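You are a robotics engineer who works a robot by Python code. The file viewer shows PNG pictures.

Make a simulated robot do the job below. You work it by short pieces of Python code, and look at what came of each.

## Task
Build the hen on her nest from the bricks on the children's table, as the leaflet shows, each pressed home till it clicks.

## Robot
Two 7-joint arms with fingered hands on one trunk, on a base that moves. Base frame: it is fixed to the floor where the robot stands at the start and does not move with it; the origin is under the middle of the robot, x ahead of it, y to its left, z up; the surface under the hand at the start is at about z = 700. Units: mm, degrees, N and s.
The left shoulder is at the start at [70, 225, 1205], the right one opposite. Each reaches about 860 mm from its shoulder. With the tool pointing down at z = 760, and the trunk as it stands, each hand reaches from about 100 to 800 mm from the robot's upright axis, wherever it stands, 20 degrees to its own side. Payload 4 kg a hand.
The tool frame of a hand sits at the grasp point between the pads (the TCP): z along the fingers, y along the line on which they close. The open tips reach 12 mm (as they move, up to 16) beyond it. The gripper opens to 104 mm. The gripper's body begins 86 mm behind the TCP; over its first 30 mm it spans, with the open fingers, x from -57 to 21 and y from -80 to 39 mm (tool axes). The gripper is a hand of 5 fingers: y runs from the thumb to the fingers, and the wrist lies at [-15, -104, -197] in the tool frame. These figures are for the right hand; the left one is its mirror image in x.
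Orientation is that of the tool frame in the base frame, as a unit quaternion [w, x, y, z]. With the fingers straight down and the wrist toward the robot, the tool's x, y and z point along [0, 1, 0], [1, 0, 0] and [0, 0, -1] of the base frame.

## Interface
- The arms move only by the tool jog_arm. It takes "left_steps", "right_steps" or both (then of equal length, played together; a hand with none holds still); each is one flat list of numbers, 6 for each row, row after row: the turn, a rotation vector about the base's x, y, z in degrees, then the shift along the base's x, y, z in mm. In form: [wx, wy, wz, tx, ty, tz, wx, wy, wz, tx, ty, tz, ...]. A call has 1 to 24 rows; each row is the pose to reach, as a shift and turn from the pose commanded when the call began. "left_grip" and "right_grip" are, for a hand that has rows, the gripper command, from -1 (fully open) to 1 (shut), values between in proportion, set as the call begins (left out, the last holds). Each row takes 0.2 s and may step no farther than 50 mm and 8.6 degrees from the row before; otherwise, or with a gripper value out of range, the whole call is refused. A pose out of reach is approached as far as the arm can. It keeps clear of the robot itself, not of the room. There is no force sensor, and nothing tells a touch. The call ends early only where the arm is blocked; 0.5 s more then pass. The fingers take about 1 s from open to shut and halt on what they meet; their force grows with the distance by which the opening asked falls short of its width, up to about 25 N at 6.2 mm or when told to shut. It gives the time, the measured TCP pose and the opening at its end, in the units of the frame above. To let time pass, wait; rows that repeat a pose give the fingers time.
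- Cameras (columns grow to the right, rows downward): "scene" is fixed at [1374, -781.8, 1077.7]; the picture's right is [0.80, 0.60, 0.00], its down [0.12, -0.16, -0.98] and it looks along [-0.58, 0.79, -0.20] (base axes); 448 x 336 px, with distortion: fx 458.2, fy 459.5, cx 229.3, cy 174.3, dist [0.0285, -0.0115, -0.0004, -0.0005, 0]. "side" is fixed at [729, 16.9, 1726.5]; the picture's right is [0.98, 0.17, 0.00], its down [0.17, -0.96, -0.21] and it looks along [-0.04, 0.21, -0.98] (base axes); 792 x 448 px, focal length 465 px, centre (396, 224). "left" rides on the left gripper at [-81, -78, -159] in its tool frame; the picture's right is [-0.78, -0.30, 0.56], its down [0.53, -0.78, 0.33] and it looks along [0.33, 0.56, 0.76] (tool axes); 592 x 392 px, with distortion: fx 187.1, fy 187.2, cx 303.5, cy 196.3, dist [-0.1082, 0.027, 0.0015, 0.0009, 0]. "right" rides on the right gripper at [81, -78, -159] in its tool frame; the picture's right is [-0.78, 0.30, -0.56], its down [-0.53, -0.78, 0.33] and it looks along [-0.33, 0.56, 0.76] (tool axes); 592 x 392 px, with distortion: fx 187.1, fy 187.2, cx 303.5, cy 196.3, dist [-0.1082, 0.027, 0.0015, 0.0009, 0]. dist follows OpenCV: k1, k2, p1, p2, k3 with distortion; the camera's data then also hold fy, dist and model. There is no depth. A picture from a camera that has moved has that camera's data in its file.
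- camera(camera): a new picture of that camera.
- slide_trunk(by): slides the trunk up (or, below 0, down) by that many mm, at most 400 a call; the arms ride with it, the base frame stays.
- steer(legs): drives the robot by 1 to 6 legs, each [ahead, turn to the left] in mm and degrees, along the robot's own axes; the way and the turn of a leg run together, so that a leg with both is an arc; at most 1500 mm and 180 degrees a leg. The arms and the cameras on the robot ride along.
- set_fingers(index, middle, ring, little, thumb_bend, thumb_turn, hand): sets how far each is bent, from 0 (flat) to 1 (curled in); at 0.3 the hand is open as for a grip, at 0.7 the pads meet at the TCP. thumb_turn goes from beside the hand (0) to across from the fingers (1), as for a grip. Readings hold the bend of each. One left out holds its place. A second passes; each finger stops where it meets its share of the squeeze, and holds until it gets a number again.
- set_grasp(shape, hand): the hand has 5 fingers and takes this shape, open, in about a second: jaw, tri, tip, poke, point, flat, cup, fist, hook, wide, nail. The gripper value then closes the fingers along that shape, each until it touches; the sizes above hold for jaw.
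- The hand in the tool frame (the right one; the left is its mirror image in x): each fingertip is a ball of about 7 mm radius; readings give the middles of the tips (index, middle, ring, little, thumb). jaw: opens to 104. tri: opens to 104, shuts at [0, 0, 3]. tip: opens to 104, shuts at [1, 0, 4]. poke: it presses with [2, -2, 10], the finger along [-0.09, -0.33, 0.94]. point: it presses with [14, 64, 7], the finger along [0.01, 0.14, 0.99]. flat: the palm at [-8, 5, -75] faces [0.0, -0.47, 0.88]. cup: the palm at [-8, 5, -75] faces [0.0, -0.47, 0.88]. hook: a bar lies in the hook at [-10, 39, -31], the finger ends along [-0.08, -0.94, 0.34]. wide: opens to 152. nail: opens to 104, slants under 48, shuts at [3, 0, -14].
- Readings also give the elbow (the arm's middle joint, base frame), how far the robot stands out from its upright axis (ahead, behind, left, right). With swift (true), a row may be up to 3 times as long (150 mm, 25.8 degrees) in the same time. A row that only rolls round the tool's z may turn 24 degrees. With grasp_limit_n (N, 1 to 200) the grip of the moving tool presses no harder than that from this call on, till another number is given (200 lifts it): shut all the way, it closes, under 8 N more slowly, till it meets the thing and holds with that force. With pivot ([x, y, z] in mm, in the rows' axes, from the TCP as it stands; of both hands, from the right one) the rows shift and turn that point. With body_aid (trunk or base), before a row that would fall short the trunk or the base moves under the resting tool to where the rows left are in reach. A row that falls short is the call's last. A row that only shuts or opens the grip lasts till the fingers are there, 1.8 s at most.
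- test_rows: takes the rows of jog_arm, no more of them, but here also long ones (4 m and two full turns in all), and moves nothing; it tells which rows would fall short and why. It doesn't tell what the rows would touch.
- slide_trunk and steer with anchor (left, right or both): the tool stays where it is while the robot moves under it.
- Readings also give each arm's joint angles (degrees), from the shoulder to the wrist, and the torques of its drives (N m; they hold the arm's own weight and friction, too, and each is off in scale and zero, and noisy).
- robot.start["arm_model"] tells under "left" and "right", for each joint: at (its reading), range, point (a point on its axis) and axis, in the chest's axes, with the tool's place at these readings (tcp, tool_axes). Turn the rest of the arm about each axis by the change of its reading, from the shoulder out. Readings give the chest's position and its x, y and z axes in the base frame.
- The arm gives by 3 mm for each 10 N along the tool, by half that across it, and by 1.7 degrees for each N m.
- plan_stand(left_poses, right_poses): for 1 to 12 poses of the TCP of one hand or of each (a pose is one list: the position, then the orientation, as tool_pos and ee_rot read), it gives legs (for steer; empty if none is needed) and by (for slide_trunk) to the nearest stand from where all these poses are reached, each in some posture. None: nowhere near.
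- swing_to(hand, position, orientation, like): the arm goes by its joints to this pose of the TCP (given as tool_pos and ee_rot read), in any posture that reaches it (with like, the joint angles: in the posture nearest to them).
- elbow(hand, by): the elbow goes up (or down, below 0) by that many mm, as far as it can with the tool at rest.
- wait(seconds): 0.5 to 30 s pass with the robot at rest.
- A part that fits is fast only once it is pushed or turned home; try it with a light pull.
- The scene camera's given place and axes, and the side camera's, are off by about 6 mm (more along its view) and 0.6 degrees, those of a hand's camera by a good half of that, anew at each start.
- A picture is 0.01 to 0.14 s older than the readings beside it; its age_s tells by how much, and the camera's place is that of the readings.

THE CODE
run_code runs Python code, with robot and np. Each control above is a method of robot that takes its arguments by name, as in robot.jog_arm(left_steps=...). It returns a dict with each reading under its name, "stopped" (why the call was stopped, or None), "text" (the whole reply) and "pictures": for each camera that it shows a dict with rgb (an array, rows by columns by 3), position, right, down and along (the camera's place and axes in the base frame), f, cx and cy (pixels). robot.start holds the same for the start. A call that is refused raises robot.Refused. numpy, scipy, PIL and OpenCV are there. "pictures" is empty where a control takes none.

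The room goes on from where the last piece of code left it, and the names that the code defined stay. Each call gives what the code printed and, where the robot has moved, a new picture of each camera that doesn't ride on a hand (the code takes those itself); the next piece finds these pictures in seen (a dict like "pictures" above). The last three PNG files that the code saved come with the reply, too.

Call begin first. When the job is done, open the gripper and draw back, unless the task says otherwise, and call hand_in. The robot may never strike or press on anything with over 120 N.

Request:
begin()

```text
The code runs in /workdir/runs/start0.
time: 0.0
left_tool_pos: [352.7, 340.6, 916.7]
left_ee_rot: [0.0, 0.708, 0.707, 0.0]
left_width: 103.6
left_shape: jaw
left_bend: [0.3, 0.3, 0.3, 0.3, 0.3, 0.97]
left_fingertips: [[-6.3, 57.6, 2.8], [11.0, 59.2, 4.1], [28.1, 59.6, 0.3], [42.5, 57.0, -18.8], [0.3, -58.7, 2.3]]
left_joint angles: [-30.1, 49.4, 24.8, 143.2, 42.2, -77.1, 27.2]
left_joint torques: [2.24, 8.42, 4.12, 3.82, -0.24, 0.62, 0.12]
left_elbow: [-16.8, 480.0, 1016.5]
right_tool_pos: [434.5, -71.3, 947.7]
right_ee_rot: [0.0, 0.707, 0.708, 0.001]
right_width: 103.5
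right_shape: jaw
right_bend: [0.3, 0.3, 0.3, 0.3, 0.3, 0.97]
right_fingertips: [[6.0, 58.1, 2.8], [-10.9, 58.7, 5.1], [-27.1, 58.9, -0.1], [-42.5, 57.3, -19.1], [0.1, -59.8, 2.0]]
right_joint angles: [16.2, -4.7, -28.8, 131.1, -15.1, -113.9, 19.7]
right_joint torques: [7.85, -4.33, -0.05, 4.44, -0.24, 0.75, 0.04]
right_elbow: [179.2, -188.6, 896.2]
trunk travel left (down, up): [-700.0, 240.0]
robot x, y, heading: [2.0, 1.2, -0.0]
stands out: [511.0, 270.0, 561.0, 308.0]
chest position: [1.2, 0.8, 1204.6]
chest axes: [[1.0, 0.0, -0.0001], [0.0, 1.0, -0.0002], [0.0001, 0.0002, 1.0]]
at 0 s; pictures: scene, side
```

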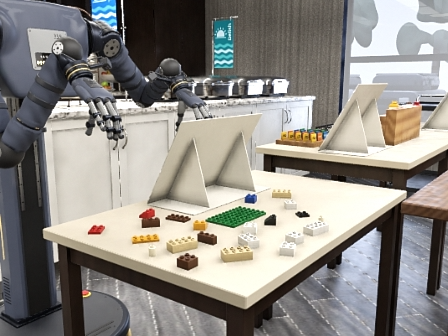

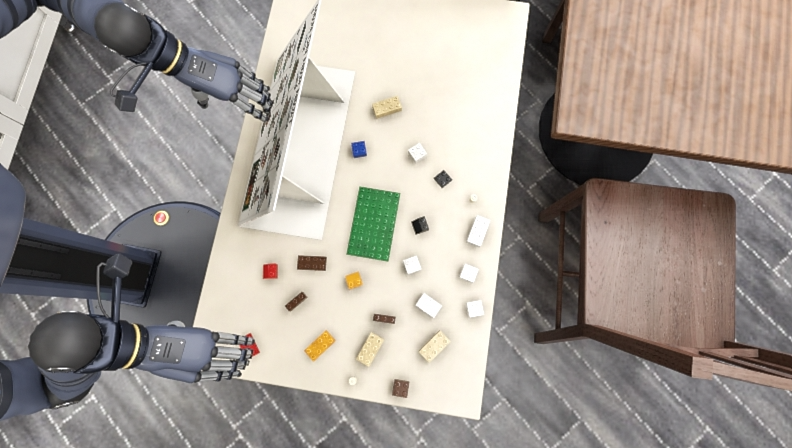

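```python
from PIL import Image
import cv2, json
print(robot.start.keys())
print(robot.start["arm_model"])
L=robot.camera(camera="left"); R=robot.camera(camera="right")
print(L.keys()); print({k:v for k,v in L['pictures']['left'].items() if k!='rgb'})
def save(p,name,s=2,crop=None):
    a=p['rgb'] if isinstance(p,dict) else p
    if crop: a=a[crop[1]:crop[3],crop[0]:crop[2]]
    a=cv2.resize(np.ascontiguousarray(a),None,fx=s,fy=s,interpolation=cv2.INTER_CUBIC)
    Image.fromarray(a).save(name)
save(L['pictures']['left'],'l.png'); save(R['pictures']['right'],'r.png')
save(robot.start['pictures']['side'],'s.png',3,(180,0,540,448))
```

```text
dict_keys(['stopped', 'text', 'time', 'left_tool_pos', 'left_ee_rot', 'left_width', 'left_shape', 'left_bend', 'left_fingertips', 'left_joint angles', 'left_joint torques', 'left_elbow', 'right_tool_pos', 'right_ee_rot', 'right_width', 'right_shape', 'right_bend', 'right_fingertips', 'right_joint angles', 'right_joint torques', 'right_elbow', 'trunk travel left (down, up)', 'robot x, y, heading', 'stands out', 'chest position', 'chest axes', 'pictures', 'arm_model'])
{'left': {'at': [-30.11, 49.4, 24.8, 143.23, 42.19, -77.07, 27.15], 'range': [[-66.0, 170.0], [-23.0, 147.0], [-147.0, 147.0], [2.0, 144.0], [-164.0, 164.0], [-115.0, 115.0], [-172.0, 172.0]], 'point': [[69.9, 154.8, 0.1], [69.9, 224.8, 0.1], [37.6, 300.0, -55.6], [-18.9, 480.9, -189.2], [74.4, 450.2, -164.8], [248.7, 356.4, -92.4], [281.8, 356.4, -136.4]], 'axis': [[0.0, -1.0, -0.0002], [0.8651, 0.0001, -0.5016], [0.3264, -0.7594, 0.5628], [0.0172, -0.5906, -0.8068], [-0.8272, 0.4448, -0.3432], [-0.3644, -0.8898, -0.2748], [-0.6019, -0.0001, 0.7986]], 'slides': [False, False, False, False, False, False, False], 'tcp': [353.2, 341.5, -289.7], 'tool_axes': [[0.0, 1.0, 0.0001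], [1.0, 0.0, 0.0001], [0.0001, 0.0001, -1.0]]}, 'right': {'at': [16.17, -4.68, -28.82, 131.08, -15.11, -113.91, 19.72], 'range': [[-66.0, 170.0], [-23.0, 147.0], [-147.0, 147.0], [2.0, 144.0], [-164.0, 164.0], [-115.0, 115.0], [-172.0, 172.0]], 'point': [[69.9, -155.2, 0.0], [69.9, -225.2, 0.0], [97.4, -217.1, -94.7], [178.1, -188.6, -310.2], [237.2, -150.5, -237.4], [330.7, -85.5, -60.0], [363.8, -85.5, -104.0]], 'axis': [[0.0, -1.0, -0.0002], [-0.9604, 0.0, -0.2786], [0.2777, 0.0817, -0.9572], [0.4828, -0.8733, 0.0655], [0.4436, 0.3084, 0.8415], [0.2693, -0.9414, 0.203], [0.6017, -0.0002, -0.7988]], 'slides': [False, False, False, False, False, False, False], 'tcp': [435.1, -70.5, -257.3], 'tool_axes': [[0.0002, 1.0, -0.0001], [1.0, -0.0002, -0.0002], [-0.0002, -0.0001, -1.0]]}}
dict_keys(['stopped', 'text', 'taken', 'pictures'])
{'position': array([ 275.3,  260.9, 1073.6]), 'right': array([-0.296, -0.776, -0.557]), 'down': array([-0.7777,  0.5343, -0.3312]), 'along': array([ 0.5546,  0.3352, -0.7617]), 'f': 187.1, 'cx': 303.5, 'cy': 196.3, 'fy': 187.2, 'dist': array([-0.1082,  0.027 ,  0.0015,  0.0009,  0.    ]), 'model': 'radial', 'age_s': 0.025}
at 0 s; pictures: l.png, r.png, s.png
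```

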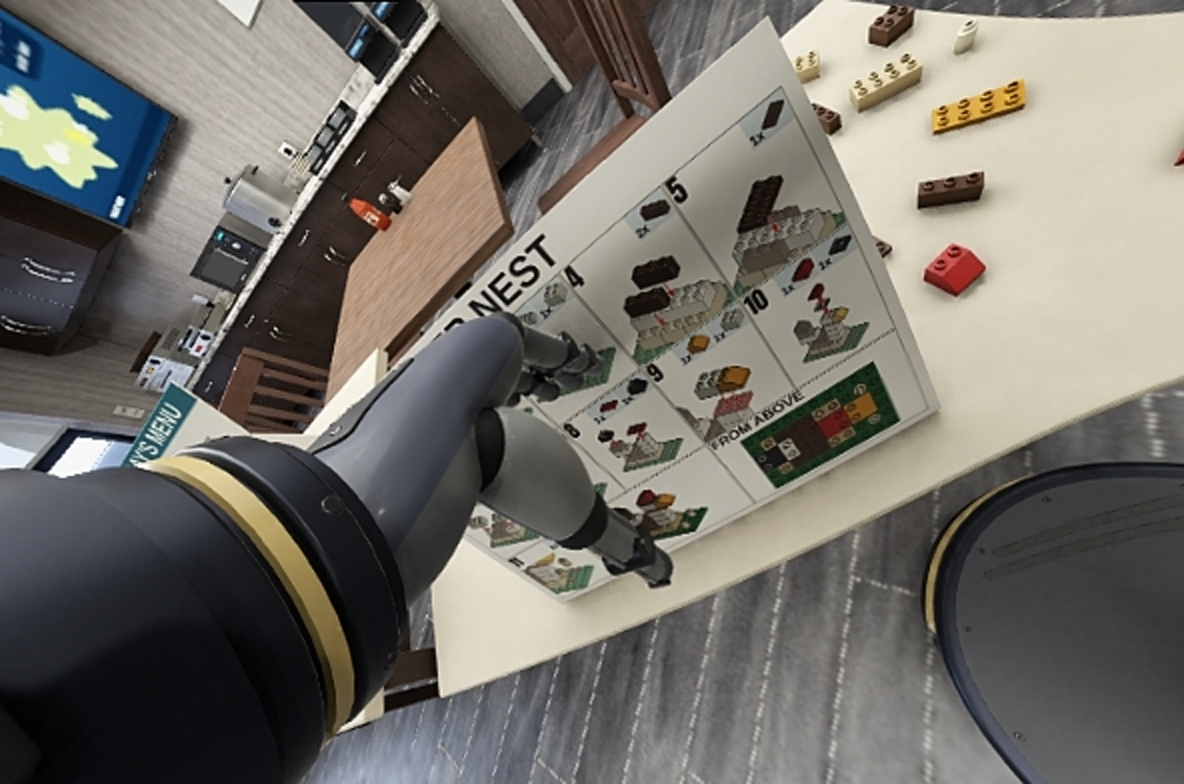

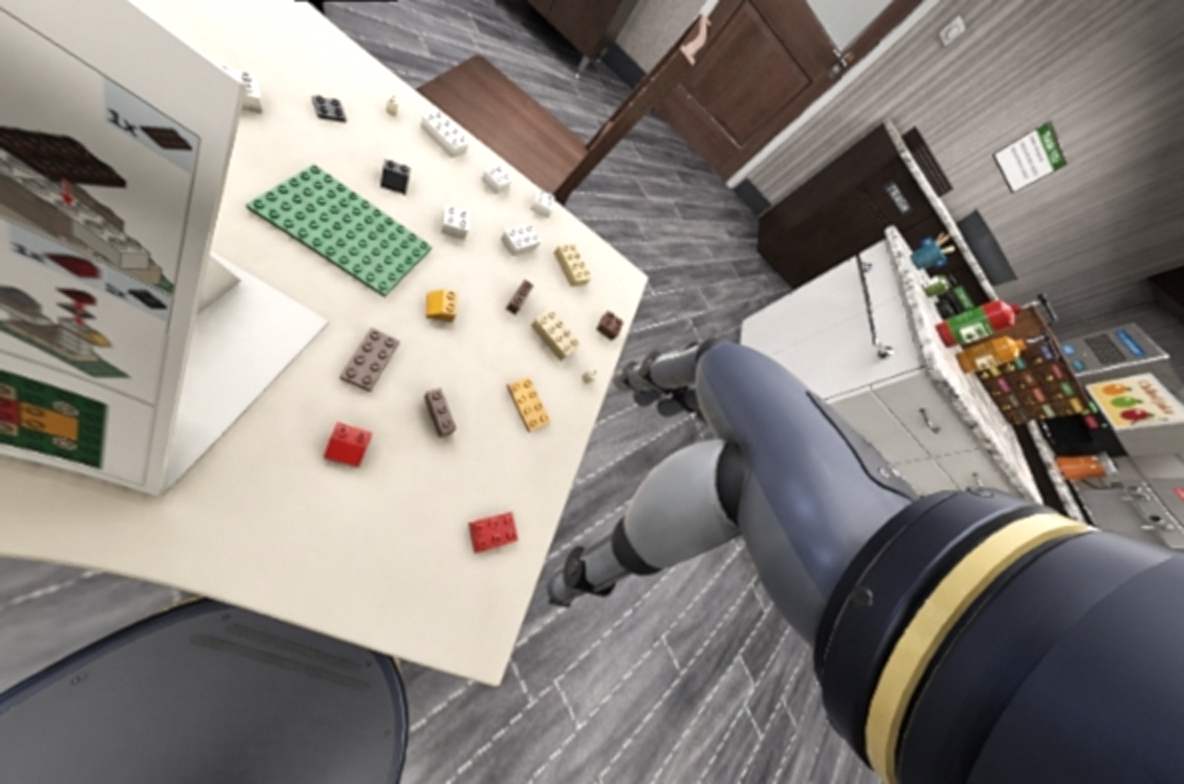

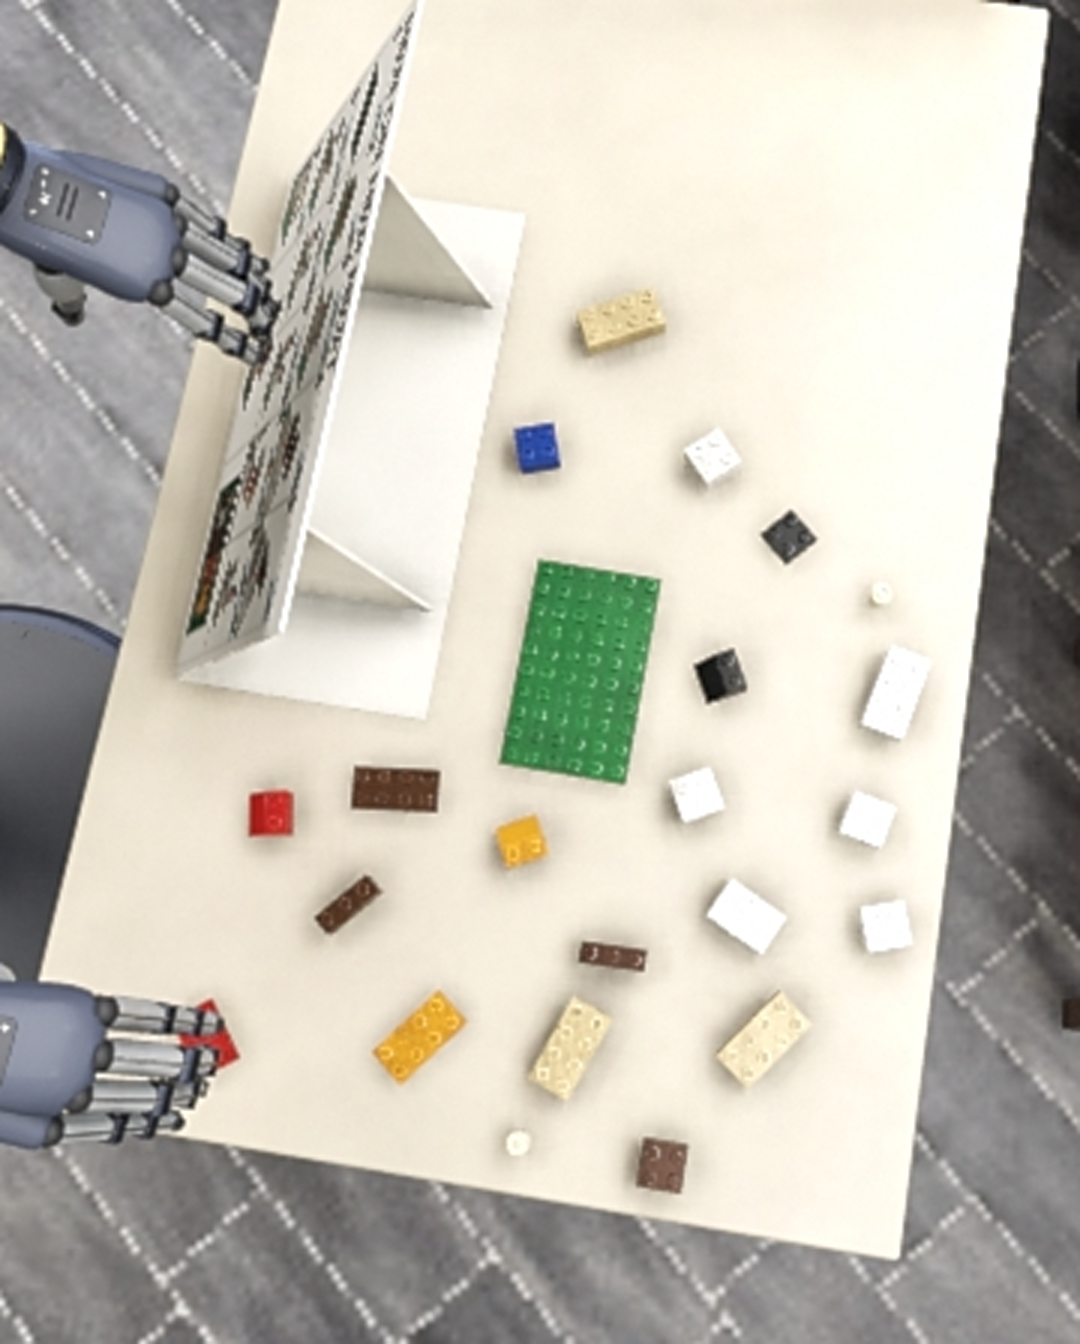

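```python
import time
from scipy.spatial.transform import Rotation as Rot
from scipy.optimize import least_squares
np.set_printoptions(precision=1,suppress=True,linewidth=160)
def camR(p): 
    M=np.array([p['right'],p['down'],p['along']],float)
    u,s,vt=np.linalg.svd(M); return u@vt
def K(p): return np.array([[p['f'],0,p['cx']],[0,p.get('fy',p['f']),p['cy']],[0,0,1.]])
def D(p): return np.array(p.get('dist',np.zeros(5)),float)
def proj(p,X):
    X=np.atleast_2d(np.array(X,float)); c=(X-p['position'])@camR(p).T
    x=c[:,0]/c[:,2]; y=c[:,1]/c[:,2]; k1,k2,p1,p2,k3=D(p); r2=x*x+y*y
    g=1+k1*r2+k2*r2*r2+k3*r2**3
    xd=x*g+2*p1*x*y+p2*(r2+2*x*x); yd=y*g+p1*(r2+2*y*y)+2*p2*x*y
    return np.stack([p['f']*xd+p['cx'],p.get('fy',p['f'])*yd+p['cy']],1)
def ray(p,uv):
    uv=np.array(uv,float).reshape(-1,1,2)
    n=cv2.undistortPointsIter(uv,K(p),D(p),None,None,(cv2.TERM_CRITERIA_COUNT|cv2.TERM_CRITERIA_EPS,100,1e-9)).reshape(-1,2)
    d=np.c_[n,np.ones(len(n))]@camR(p); return d/np.linalg.norm(d,axis=1,keepdims=True)
def onz(p,uv,z):
    d=ray(p,uv); o=np.array(p['position']); return o+d*((z-o[2])/d[:,2])[:,None]
def tri(obs):
    A=np.zeros((3,3));b=np.zeros(3)
    for p,uv in obs:
        d=ray(p,uv)[0]; M=np.eye(3)-np.outer(d,d); A+=M; b+=M@p['position']
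    X=np.linalg.solve(A,b); return X,[np.round(proj(p,X)[0]-uv,1) for p,uv in obs]
S0=robot.start['pictures']['side']; C0=robot.start['pictures']['scene']; L0=L['pictures']['left']; R0=R['pictures']['right']
print({k:v for k,v in S0.items() if k!='rgb'})
sc=lambda u,v:(180+(u+.5)/3-.5,(v+.5)/3-.5)
h=lambda u,v:(u/2-.25,v/2-.25)
print('leaf top right',tri([(S0,sc(280,633)),(L0,h(768,17)),(R0,h(243,84)),(C0,(183,122))]))
print('leaf bot right',tri([(S0,sc(178,678)),(L0,h(940,410)),(R0,h(160,494)),(C0,(148,203))]))
print('leaf top left',tri([(S0,sc(417,0)),(C0,(262,113))]))
print('leaf bot left',tri([(S0,sc(283,235)),(L0,h(563,602))]))
print('table corner',tri([(S0,sc(900,1259)),(R0,h(648,276)),(C0,(246,297))]))
print('table corner2',tri([(R0,h(498,685)),(C0,(43,230))]))
for a,b in [((540,560),(248,206)),((661,578),(315,166)),((625,783),(431,245)),((500,763),(386,294))]:
    print('plate',tri([(S0,sc(*a)),(R0,h(*b))]))
print(onz(S0,[sc(1047,10),sc(280,0),sc(424,718),sc(526,214)],700))
```

```text
{'position': array([ 729. ,   16.9, 1726.5]), 'right': array([1. , 0.2, 0. ]), 'down': array([ 0.2, -1. , -0.2]), 'along': array([-0. ,  0.2, -1. ]), 'f': 464.8, 'cx': 396.0, 'cy': 224.0, 'age_s': 0.056}
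leaf top right (array([495.8, 161.4, 958.7]), [array([2.4, 2.5]), array([-7.4,  9.7]), array([ -3.5, -10.6]), array([-4.4, -0.1])])
leaf bot right (array([343.2, 160. , 700.4]), [array([-0.7,  3.3]), array([-5.6,  2. ]), array([-3.1, -7.3]), array([-4.2,  0.1])])
leaf top left (array([489.1, 585.5, 956.9]), [array([ 4.2, -2. ]), array([-2.5,  0.3])])
leaf bot left (array([337.1, 540.6, 720.3]), [array([-2.2, -5.6]), array([ 4.7, -4.5])])
table corner (array([ 937.3, -153.1,  691.9]), [array([0.6, 3.6]), array([-1.9, -1.8]), array([-2.8,  0.2])])
table corner2 (array([ 298.2, -161.8,  695.5]), [array([-2.7, -4.8]), array([-3.9, -1.2])])
plate (array([594.9, 303.9, 685.9]), [array([0.8, 2.4]), array([-3.7, -1.5])])
plate (array([690. , 303.5, 689.6]), [array([0.8, 3. ]), array([-3.4, -1.8])])
plate (array([689.3, 141.4, 695.5]), [array([0.1, 3.1]), array([-2.5, -1.5])])
plate (array([594.7, 140. , 691.6]), [array([0.2, 3.3]), array([-3.2, -1.6])])
[[921.5 849.7 700. ]
 [286.5 748.  700. ]
 [531.5 169.7 700. ]
 [527.5 589.7 700. ]]
at 0 s; pictures: none, as the robot has not moved
```

```python
np.set_printoptions(precision=2,suppress=True,linewidth=170)
ST={'r':robot.start}
def upd(r):
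    if 'left_tool_pos' in r: ST['r']=r
    if r.get('stopped'): print('STOPPED:',r['stopped'])
    return r
def q2R(q): return Rot.from_quat([q[1],q[2],q[3],q[0]]).as_matrix()
def R2q(M): q=Rot.from_matrix(M).as_quat(); return [float(q[3]),float(q[0]),float(q[1]),float(q[2])]
def pose(hd): r=ST['r']; return np.array(r[hd+'_tool_pos'],float),q2R(r[hd+'_ee_rot'])
def rv(M): return np.degrees(Rot.from_matrix(M).as_rotvec())
def Rv(v): return Rot.from_rotvec(np.radians(v)).as_matrix()
def Rz(a): return Rv([0,0,a])
RD=np.array([[0,1,0],[1,0,0],[0,0,-1.]])
AM=robot.start['arm_model']
def chest(r=None):
    r=r or ST['r']; return np.array(r['chest position'],float),np.array(r['chest axes'],float).T
def fk(hd,q,ch=None):
    m=AM[hd]; Rm=np.eye(3); t=np.zeros(3); pts=[]
    for i in range(7):
        p=np.array(m['point'][i]); a=np.array(m['axis'][i]); a=a/np.linalg.norm(a)
        pts.append(Rm@p+t)
        Ri=Rot.from_rotvec(a*np.radians(q[i]-m['at'][i])).as_matrix()
        t=t+Rm@(p-Ri@p); Rm=Rm@Ri
    c,CR=ch or chest()
    return c+CR@(Rm@np.array(m['tcp'])+t),CR@Rm@np.array(m['tool_axes']).T,np.array([c+CR@p for p in pts])
def ik(hd,P,Rt,q0=None,ch=None,w=0.05):
    q0=np.array(ST['r'][hd+'_joint angles'] if q0 is None else q0,float); rg=np.array(AM[hd]['range'])
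    def f(q):
        p,M,_=fk(hd,q,ch); return np.r_[p-P,3*rv(M@Rt.T),w*(q-q0)]
    s=least_squares(f,np.clip(q0,rg[:,0]+1,rg[:,1]-1),bounds=(rg[:,0],rg[:,1]))
    return s.x,np.linalg.norm(s.fun[:6])
CAMP={'left':np.array([-81,-78,-159.]),'right':np.array([81,-78,-159.])}
CAMR={}
for hd,p in (('left',L0),('right',R0)):
    P,M=pose(hd); CAMP[hd]=M.T@(p['position']-P); CAMR[hd]=camR(p)@M
    print(hd,CAMP[hd],CAMR[hd])
print(fk('left',robot.start['left_joint angles']))
print('floor pts',onz(S0,[(55,15),(0,150),(220,210),(160,201),(87,290)],0))
print(onz(S0,[(55,15),(0,90)],880))
save(C0,'c.png',3)
```

```text
left [ -79.81  -77.29 -156.9 ] [[-0.78 -0.29  0.56]
 [ 0.53 -0.78  0.33]
 [ 0.34  0.55  0.76]]
right [  82.94  -78.76 -159.29] [[-0.78  0.3  -0.56]
 [-0.53 -0.78  0.33]
 [-0.34  0.55  0.76]]
(array([354.35, 342.39, 914.68]), array([[-0.,  1., -0.],
       [ 1.,  0., -0.],
       [-0., -0., -1.]]), array([[  71.1 ,  155.6 , 1204.66],
       [  71.1 ,  225.6 , 1204.65],
       [  38.8 ,  300.79, 1148.93],
       [ -17.69,  481.66, 1015.29],
       [  75.63,  451.01, 1039.67],
       [ 249.99,  357.3 , 1112.05],
       [ 283.06,  357.31, 1068.03]]))
floor pts [[-900.73 1016.75    0.  ]
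 [-919.5   403.97    0.  ]
 [  -6.72  317.53    0.  ]
 [-242.49  312.29    0.  ]
 [-413.6   -61.94    0.  ]]
[[ -70.05  507.13  880.  ]
 [-123.09  326.93  880.  ]]
at 0 s; pictures: c.png
```

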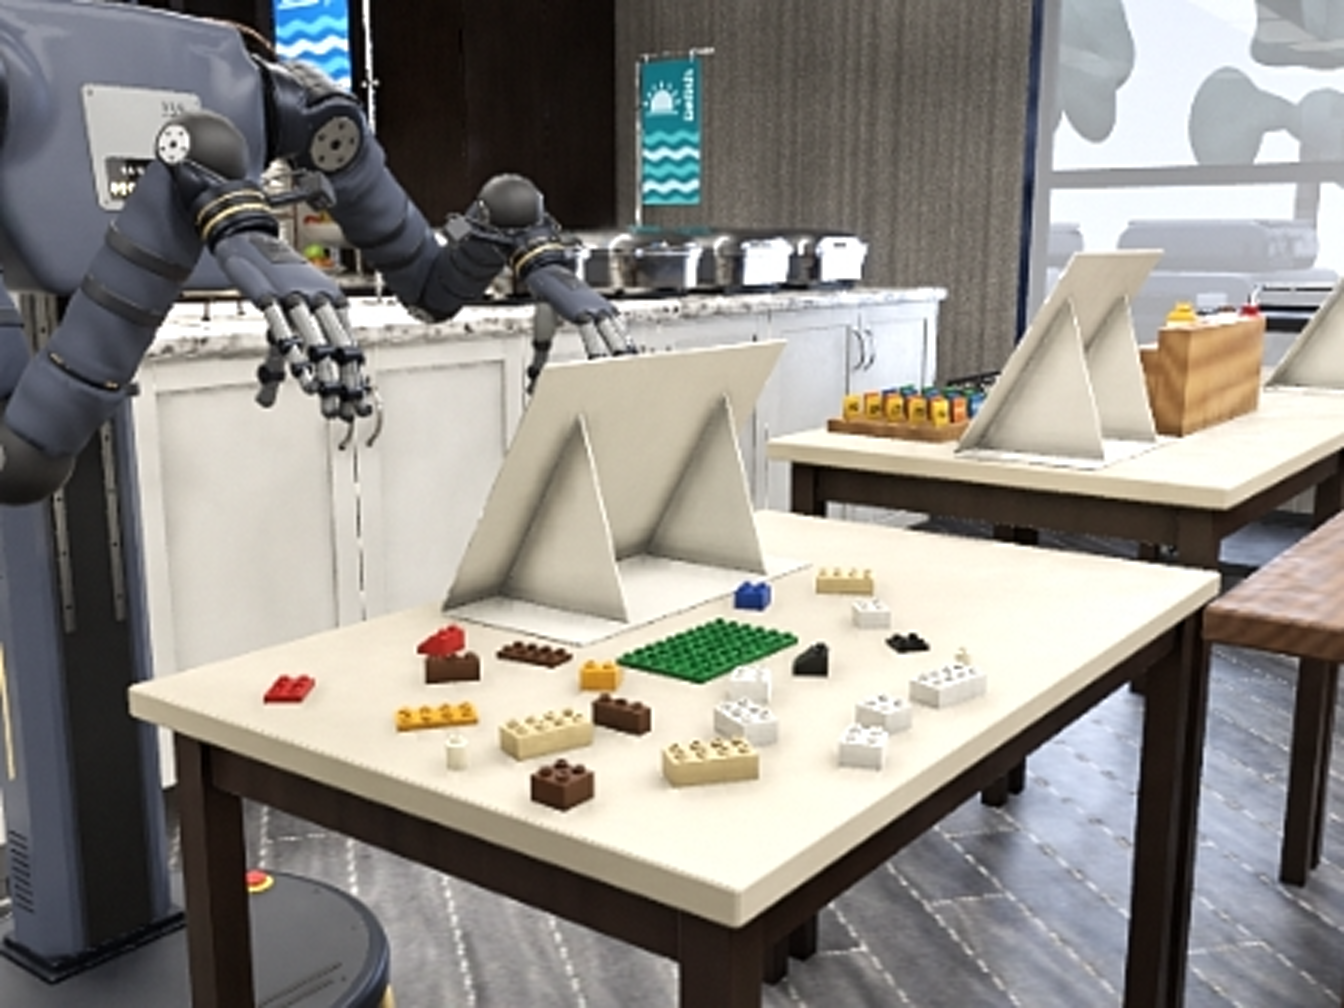

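```python
def rows_to(P0,M0,P1,M1,step=30,astep=6):
    w=rv(M1@M0.T); t=np.array(P1,float)-P0
    n=int(max(1,np.ceil(np.linalg.norm(t)/step),np.ceil(np.linalg.norm(w)/astep)))
    return [np.r_[w*k/n,t*k/n] for k in range(1,n+1)]
def jog(hd,rows,grip=None,**kw):
    a={hd+'_steps':[float(x) for x in np.ravel(rows)]}
    if grip is not None: a[hd+'_grip']=float(grip)
    return upd(robot.jog_arm(**a,**kw))
def move(hd,P,M=None,step=30,astep=6,grip=None,**kw):
    for it in range(6):
        P0,M0=pose(hd); M1=M0 if M is None else M; M=M1
        rows=rows_to(P0,M0,P,M1,step,astep)
        r=jog(hd,rows[:24],grip,**kw)
        if r['stopped'] or len(rows)<=24: break
    return r
def test(hd,P,M):
    P0,M0=pose(hd)
    return robot.test_rows(**{hd+'_steps':[float(x) for x in np.r_[rv(M@M0.T),np.array(P)-P0]]})['text']
PICS=[]
def cam(name):
    r=robot.camera(camera=name); p=r['pictures'][name]; p['name']=name
    if name in('left','right'): p['P'],p['M']=pose(name)
    p['st']={k:v for k,v in ST['r'].items() if k not in('pictures','text','arm_model')}
    p['id']=len(PICS); PICS.append(p); return p
r=upd(robot.steer(legs=[[-250,0]])); print(r['text'])
r=upd(robot.set_grasp(shape='fist',hand='left'))
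LB=np.array([343,160,700.]); LU=np.array([.5,0,.866]); LN=np.array([-.866,0,.5]); LY=np.array([0,1.,0])
Mv=Rz(20)@Rv([0,-45,0])@RD
print(Mv.T@-LN, CAMR['left']@Mv.T@-LN)
def viewpose(a,b,d,M=Mv,hd='left'):
    c=LB+a*LY+b*LU+d*LN; return c-M@CAMP[hd]
P=viewpose(210,150,260); print(P,(P-LB)@LN); print(test('left',P,Mv))
```

```text
time: 2.2
left_tool_pos: [99.7, 342.3, 915.8]
left_ee_rot: [0.0, 0.707, 0.707, 0.0]
left_width: 103.6
left_shape: jaw
left_bend: [0.3, 0.3, 0.3, 0.3, 0.3, 0.97]
left_fingertips: [[-6.3, 57.6, 2.8], [11.0, 59.2, 4.1], [28.1, 59.6, 0.3], [42.5, 57.0, -18.8], [0.3, -58.7, 2.3]]
left_joint angles: [-30.1, 49.4, 24.8, 143.2, 42.2, -77.1, 27.2]
left_joint torques: [2.07, 8.39, 4.68, 3.65, -0.29, 0.72, 0.1]
left_elbow: [-271.8, 483.0, 1015.4]
right_tool_pos: [182.4, -69.4, 948.4]
right_ee_rot: [0.0, 0.706, 0.708, 0.001]
right_width: 103.5
right_shape: jaw
right_bend: [0.3, 0.3, 0.3, 0.3, 0.3, 0.97]
right_fingertips: [[6.0, 58.1, 2.8], [-10.9, 58.7, 5.1], [-27.1, 58.9, -0.1], [-42.5, 57.3, -19.1], [0.1, -59.8, 2.0]]
right_joint angles: [16.2, -4.7, -28.8, 131.1, -15.1, -113.9, 19.7]
right_joint torques: [7.88, -4.58, -0.2, 4.42, -0.28, 0.72, 0.07]
right_elbow: [-71.6, -187.9, 897.0]
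trunk travel left (down, up): [-700.0, 240.0]
robot x, y, heading: [-252.4, 2.5, -0.0]
stands out: [511.0, 270.0, 561.0, 308.0]
chest position: [-252.0, -0.3, 1204.4]
chest axes: [[1.0, 0.0024, 0.0008], [-0.0024, 1.0, -0.0001], [-0.0008, 0.0001, 1.0]]
[-0.3   0.22  0.93] [ 0.68 -0.02  0.73]
[321.15 501.63 903.61] 120.72268187080778
every row is in reach
left fingertips at the last pose, as now bent (base frame): [[283.0, 482.0, 937.0], [277.0, 497.0, 935.0], [267.0, 509.0, 936.0], [260.0, 519.0, 939.0], [328.0, 482.0, 932.0]]
at 4 s; pictures: scene, side
```

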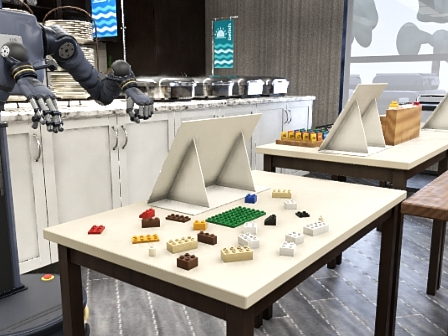

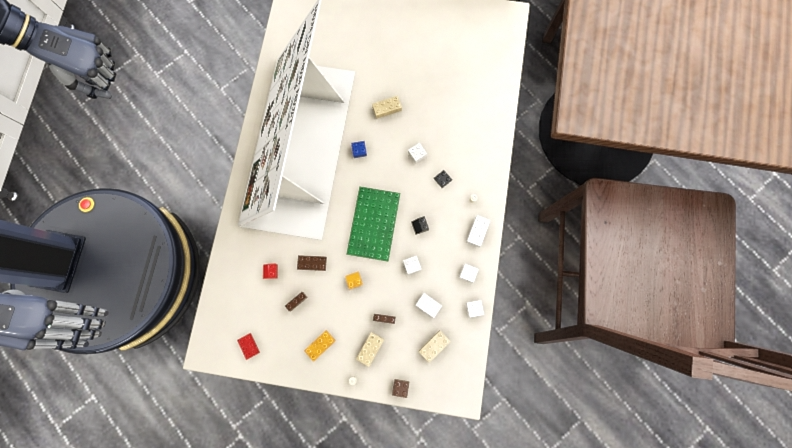

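```python
S1=seen['side']; C1=seen['scene']
r=move('left',viewpose(260,150,260),Mv); print(pose('left'),r['left_joint angles'])
p1=cam('left'); save(p1,'l.png')
def rect(p,O,ex,ey,w,hh,s,interp=cv2.INTER_CUBIC):
    # O top-left, ex to the right, ey downward; s px per mm
    u,v=np.meshgrid((np.arange(int(w*s))+.5)/s,(np.arange(int(hh*s))+.5)/s)
    X=O+u.reshape(-1,1)*ex+v.reshape(-1,1)*ey
    uv=proj(p,X); c=(X-p['position'])@camR(p).T
    bad=(c[:,2]<=0)|(np.hypot(c[:,0],c[:,1])>2.3*c[:,2]); uv[bad]=-10
    uv=uv.astype(np.float32).reshape(u.shape+(2,))
    return cv2.remap(np.ascontiguousarray(p['rgb']),uv[...,0],uv[...,1],interp)
save(rect(p1,LB+440*LY+320*LU,-LY,-LU,460,340,3),'rect.png',1)
```

```text
(array([319.5, 550.9, 903.2]), array([[-0.34,  0.66,  0.67],
       [ 0.94,  0.24,  0.24],
       [-0.  ,  0.71, -0.71]])) [-3.4, 32.2, 19.5, 94.2, 15.4, -19.2, 16.7]
at 7 s; pictures: scene, side, l.png, rect.png
```

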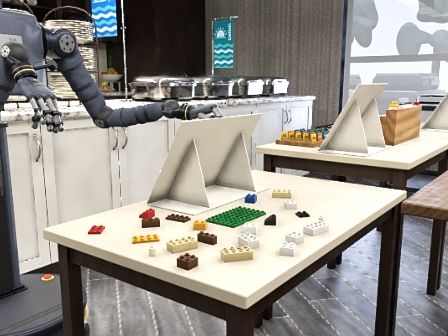

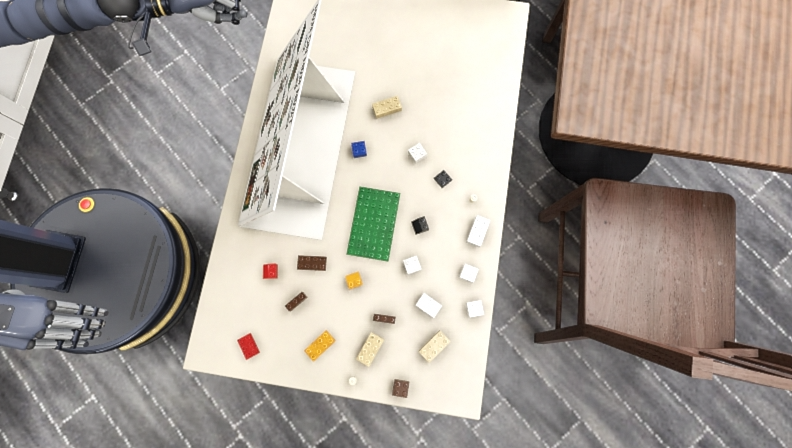

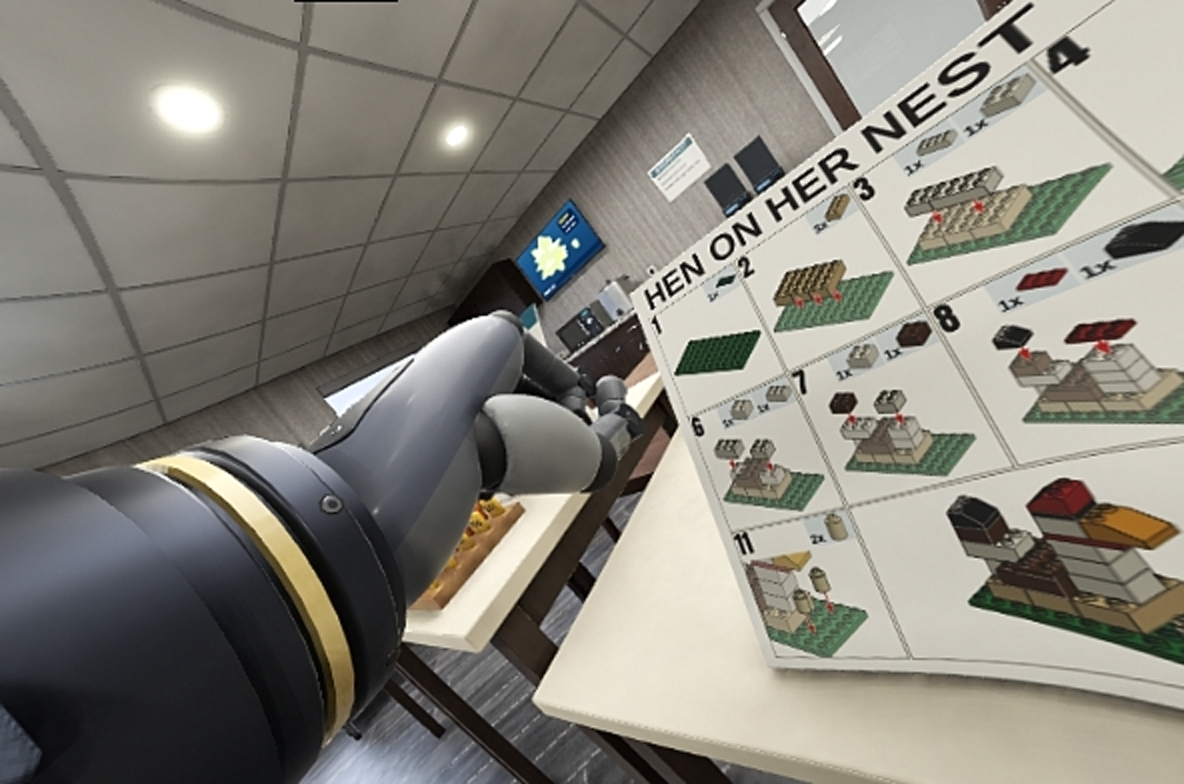

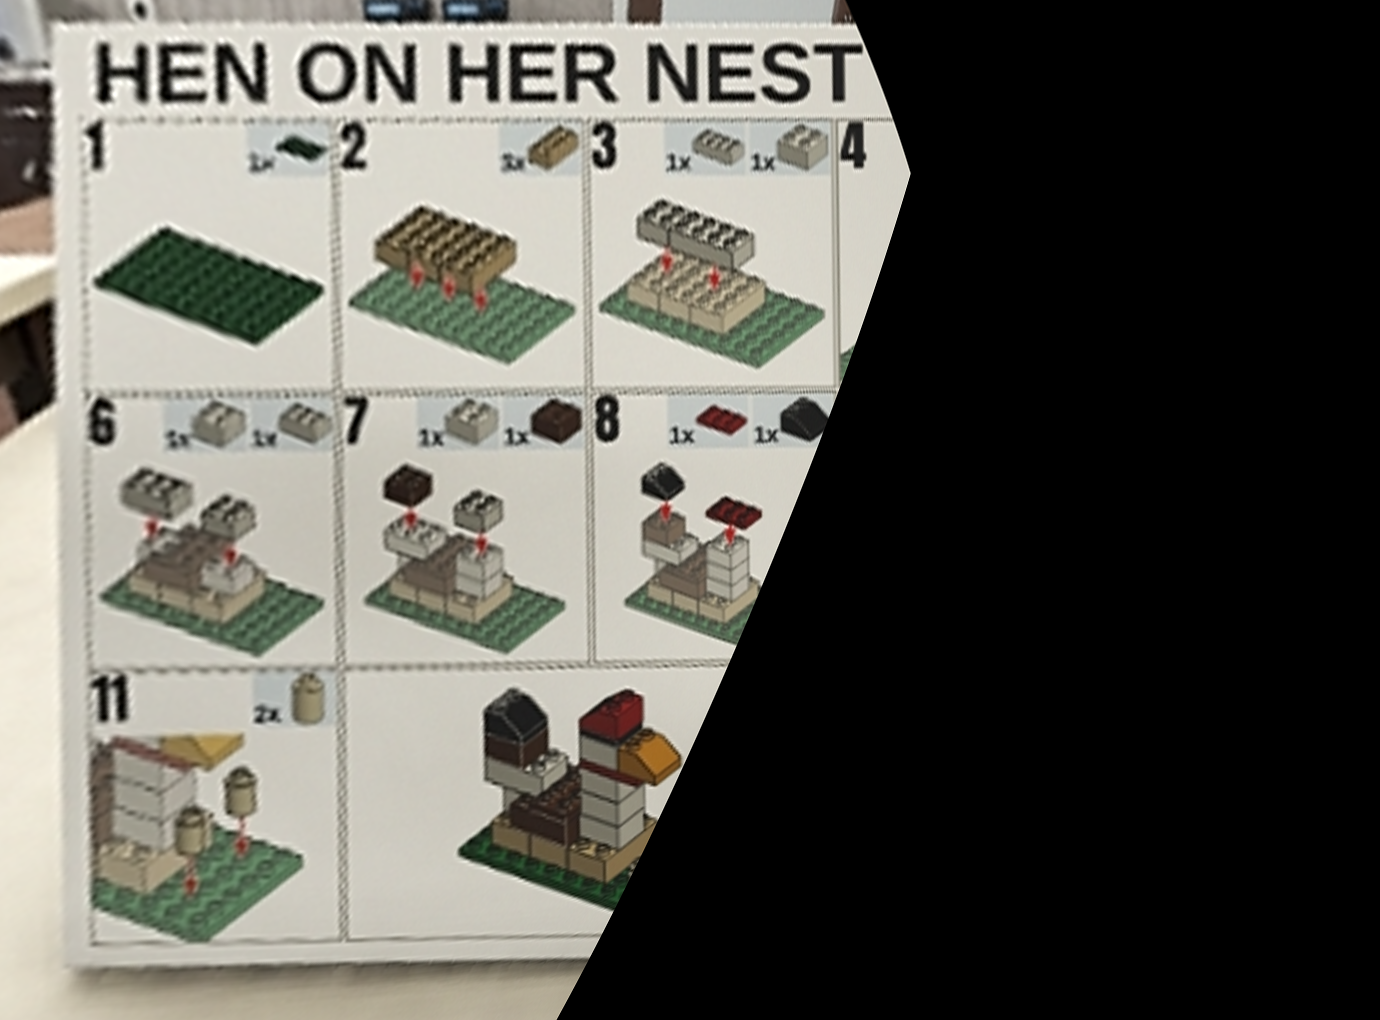

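```python
r=move('left',viewpose(60,150,260),Mv)
p2=cam('left'); save(rect(p2,LB+440*LY+320*LU,-LY,-LU,460,340,3),'rect.png',1)
g1=cv2.cvtColor(rect(p1,LB+440*LY+320*LU,-LY,-LU,460,340,3),cv2.COLOR_RGB2GRAY);g2=cv2.cvtColor(rect(p2,LB+440*LY+320*LU,-LY,-LU,460,340,3),cv2.COLOR_RGB2GRAY)
O=LB+440*LY+320*LU
for (u,v) in [(600,150),(700,300),(610,420),(690,560),(560,780),(760,150),(600,850)]:
    t=g1[v-50:v+50,u-50:u+50]; w=g2[v-100:v+100,u-130:u+130]
    m=cv2.matchTemplate(w,t,cv2.TM_CCOEFF_NORMED); _,mx,_,loc=cv2.minMaxLoc(m); du,dv=loc[0]-80,loc[1]-50
    X1=O-LY*u/3-LU*v/3; X2=O-LY*(u+du)/3-LU*(v+dv)/3
    X,res=tri([(p1,proj(p1,X1)[0]),(p2,proj(p2,X2)[0])]); print(u,v,round(mx,2),du,dv,X,(X-LB)@LN,res)
```

```text
600 150 0.92 -21 4 [467.94 400.66 934.17] 8.882001064372886 [array([0.3, 0.4]), array([-0.2, -0.3])]
700 300 0.87 -20 4 [444.3  368.37 892.21] 8.378502338588802 [array([0.3, 0.5]), array([-0.2, -0.3])]
610 420 0.93 -21 4 [424.61 397.41 858.84] 8.746840557147664 [array([0.3, 0.5]), array([-0.2, -0.4])]
690 560 0.94 -20 4 [402.45 371.54 819.52] 8.28244913144728 [array([0.5, 0.6]), array([-0.1, -0.4])]
560 780 0.95 -23 4 [366.24 413.52 758.87] 9.308176091229313 [array([0.4, 0.7]), array([-0.1, -0.4])]
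760 150 0.92 -19 4 [468.94 348.94 934.07] 7.975776599360842 [array([0.3, 0.5]), array([-0.2, -0.3])]
600 850 0.71 -23 5 [354.94 400.64 739.21] 9.269860017860163 [array([0.8, 1. ]), array([-0.1, -0.5])]
at 9 s; pictures: scene, side, rect.png
```

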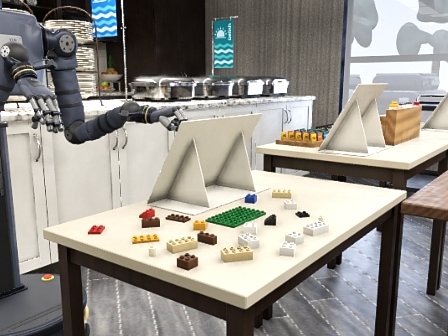

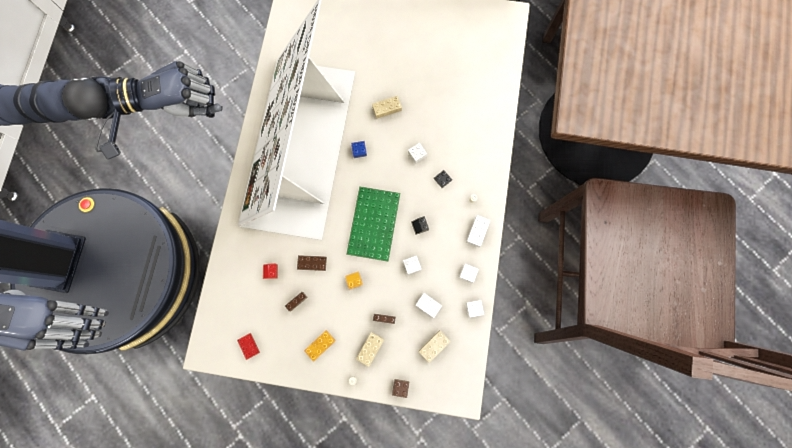

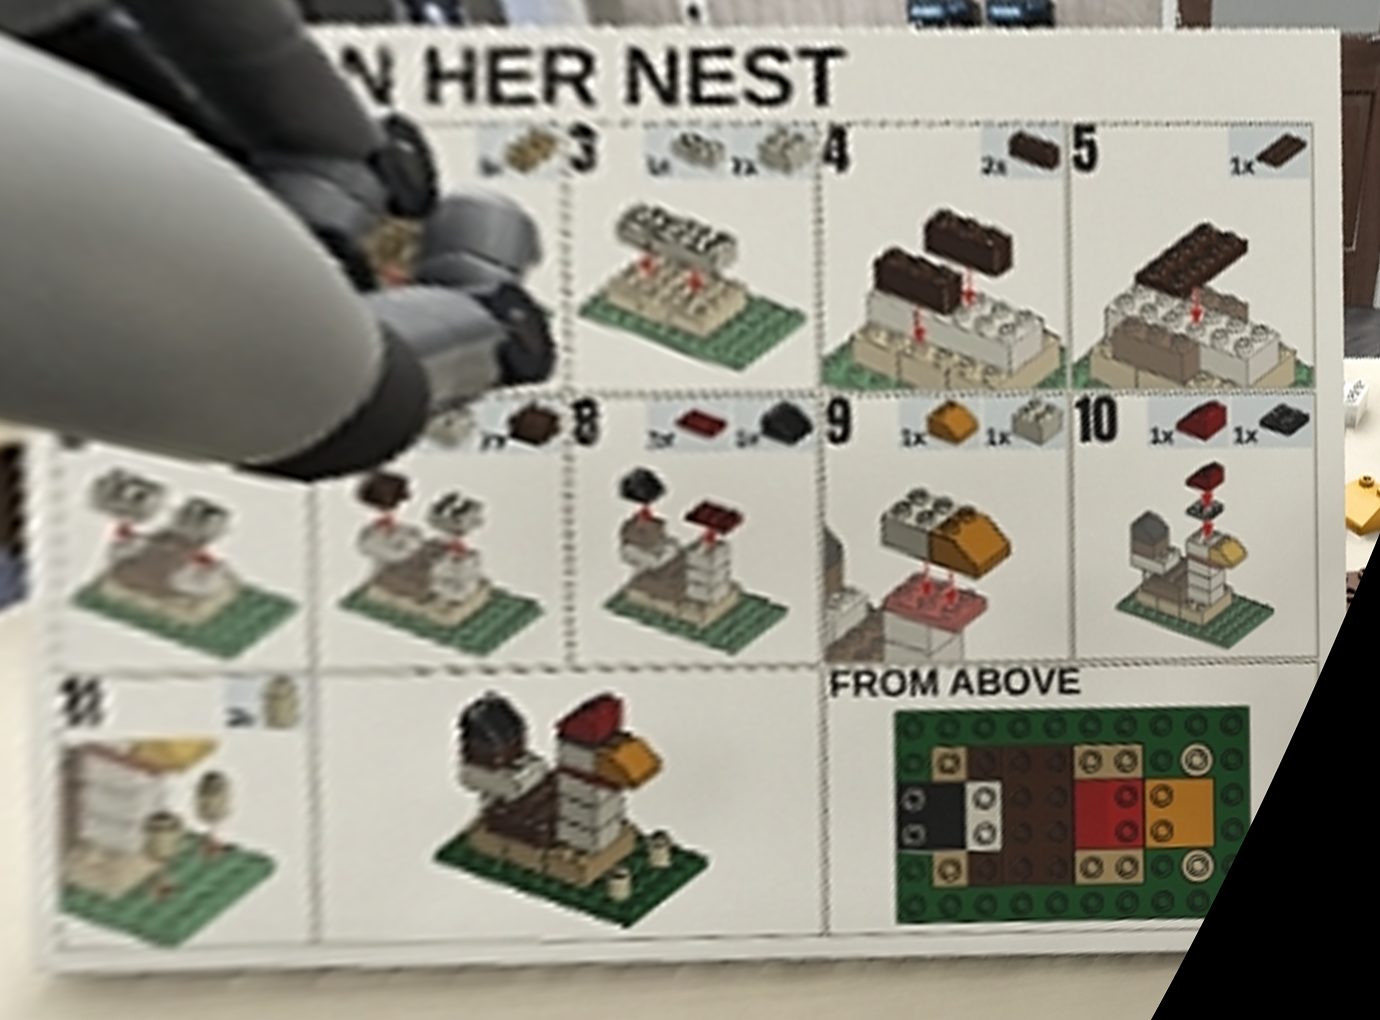

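```python
LB=LB+9*LN
cells={}
def cellc(i,j): return 412-84*(i+.5), 280-88*(j+.5)
order=[(4,0),(4,1),(4,2),(3,2),(3,1),(3,0),(2,0),(2,1),(2,2),(1,1),(1,0),(0,1),(0,2)]
for (i,j) in order:
    a,b=cellc(i,j)
    P=viewpose(a-5,max(b-5,75),172)
    assert (P-LB)@LN>28 and P[2]>770,(P,)
    r=move('left',P,Mv)
    if r['stopped']: break
    cells[(i,j)]=cam('left')
def cellimg(i,j,s=5):
    a,b=cellc(i,j); return rect(cells[(i,j)],LB+(a+50)*LY+(b+50)*LU,-LY,-LU,100,100,s)
def grid(ims,n):
    ims=list(ims)
    while len(ims)%n: ims.append(np.zeros_like(ims[0]))
    return np.vstack([np.hstack(ims[k:k+n]) for k in range(0,len(ims),n)])
gam=lambda a,g=0.7:(255*(a/255.)**g).astype(np.uint8)
save(gam(grid([cellimg(*c) for c in [(1,0),(2,0),(3,0),(4,0),(0,1),(1,1)]],3)),'a.png',1)
save(gam(grid([cellimg(*c) for c in [(2,1),(3,1),(4,1),(0,2),(2,2)]]+[rect(cells[(3,2)],LB+170*LY+115*LU,-LY,-LU,167,167,3)[:500,:500]],3)),'b.png',1)
```

```text
at 24 s; pictures: scene, side, a.png, b.png
```

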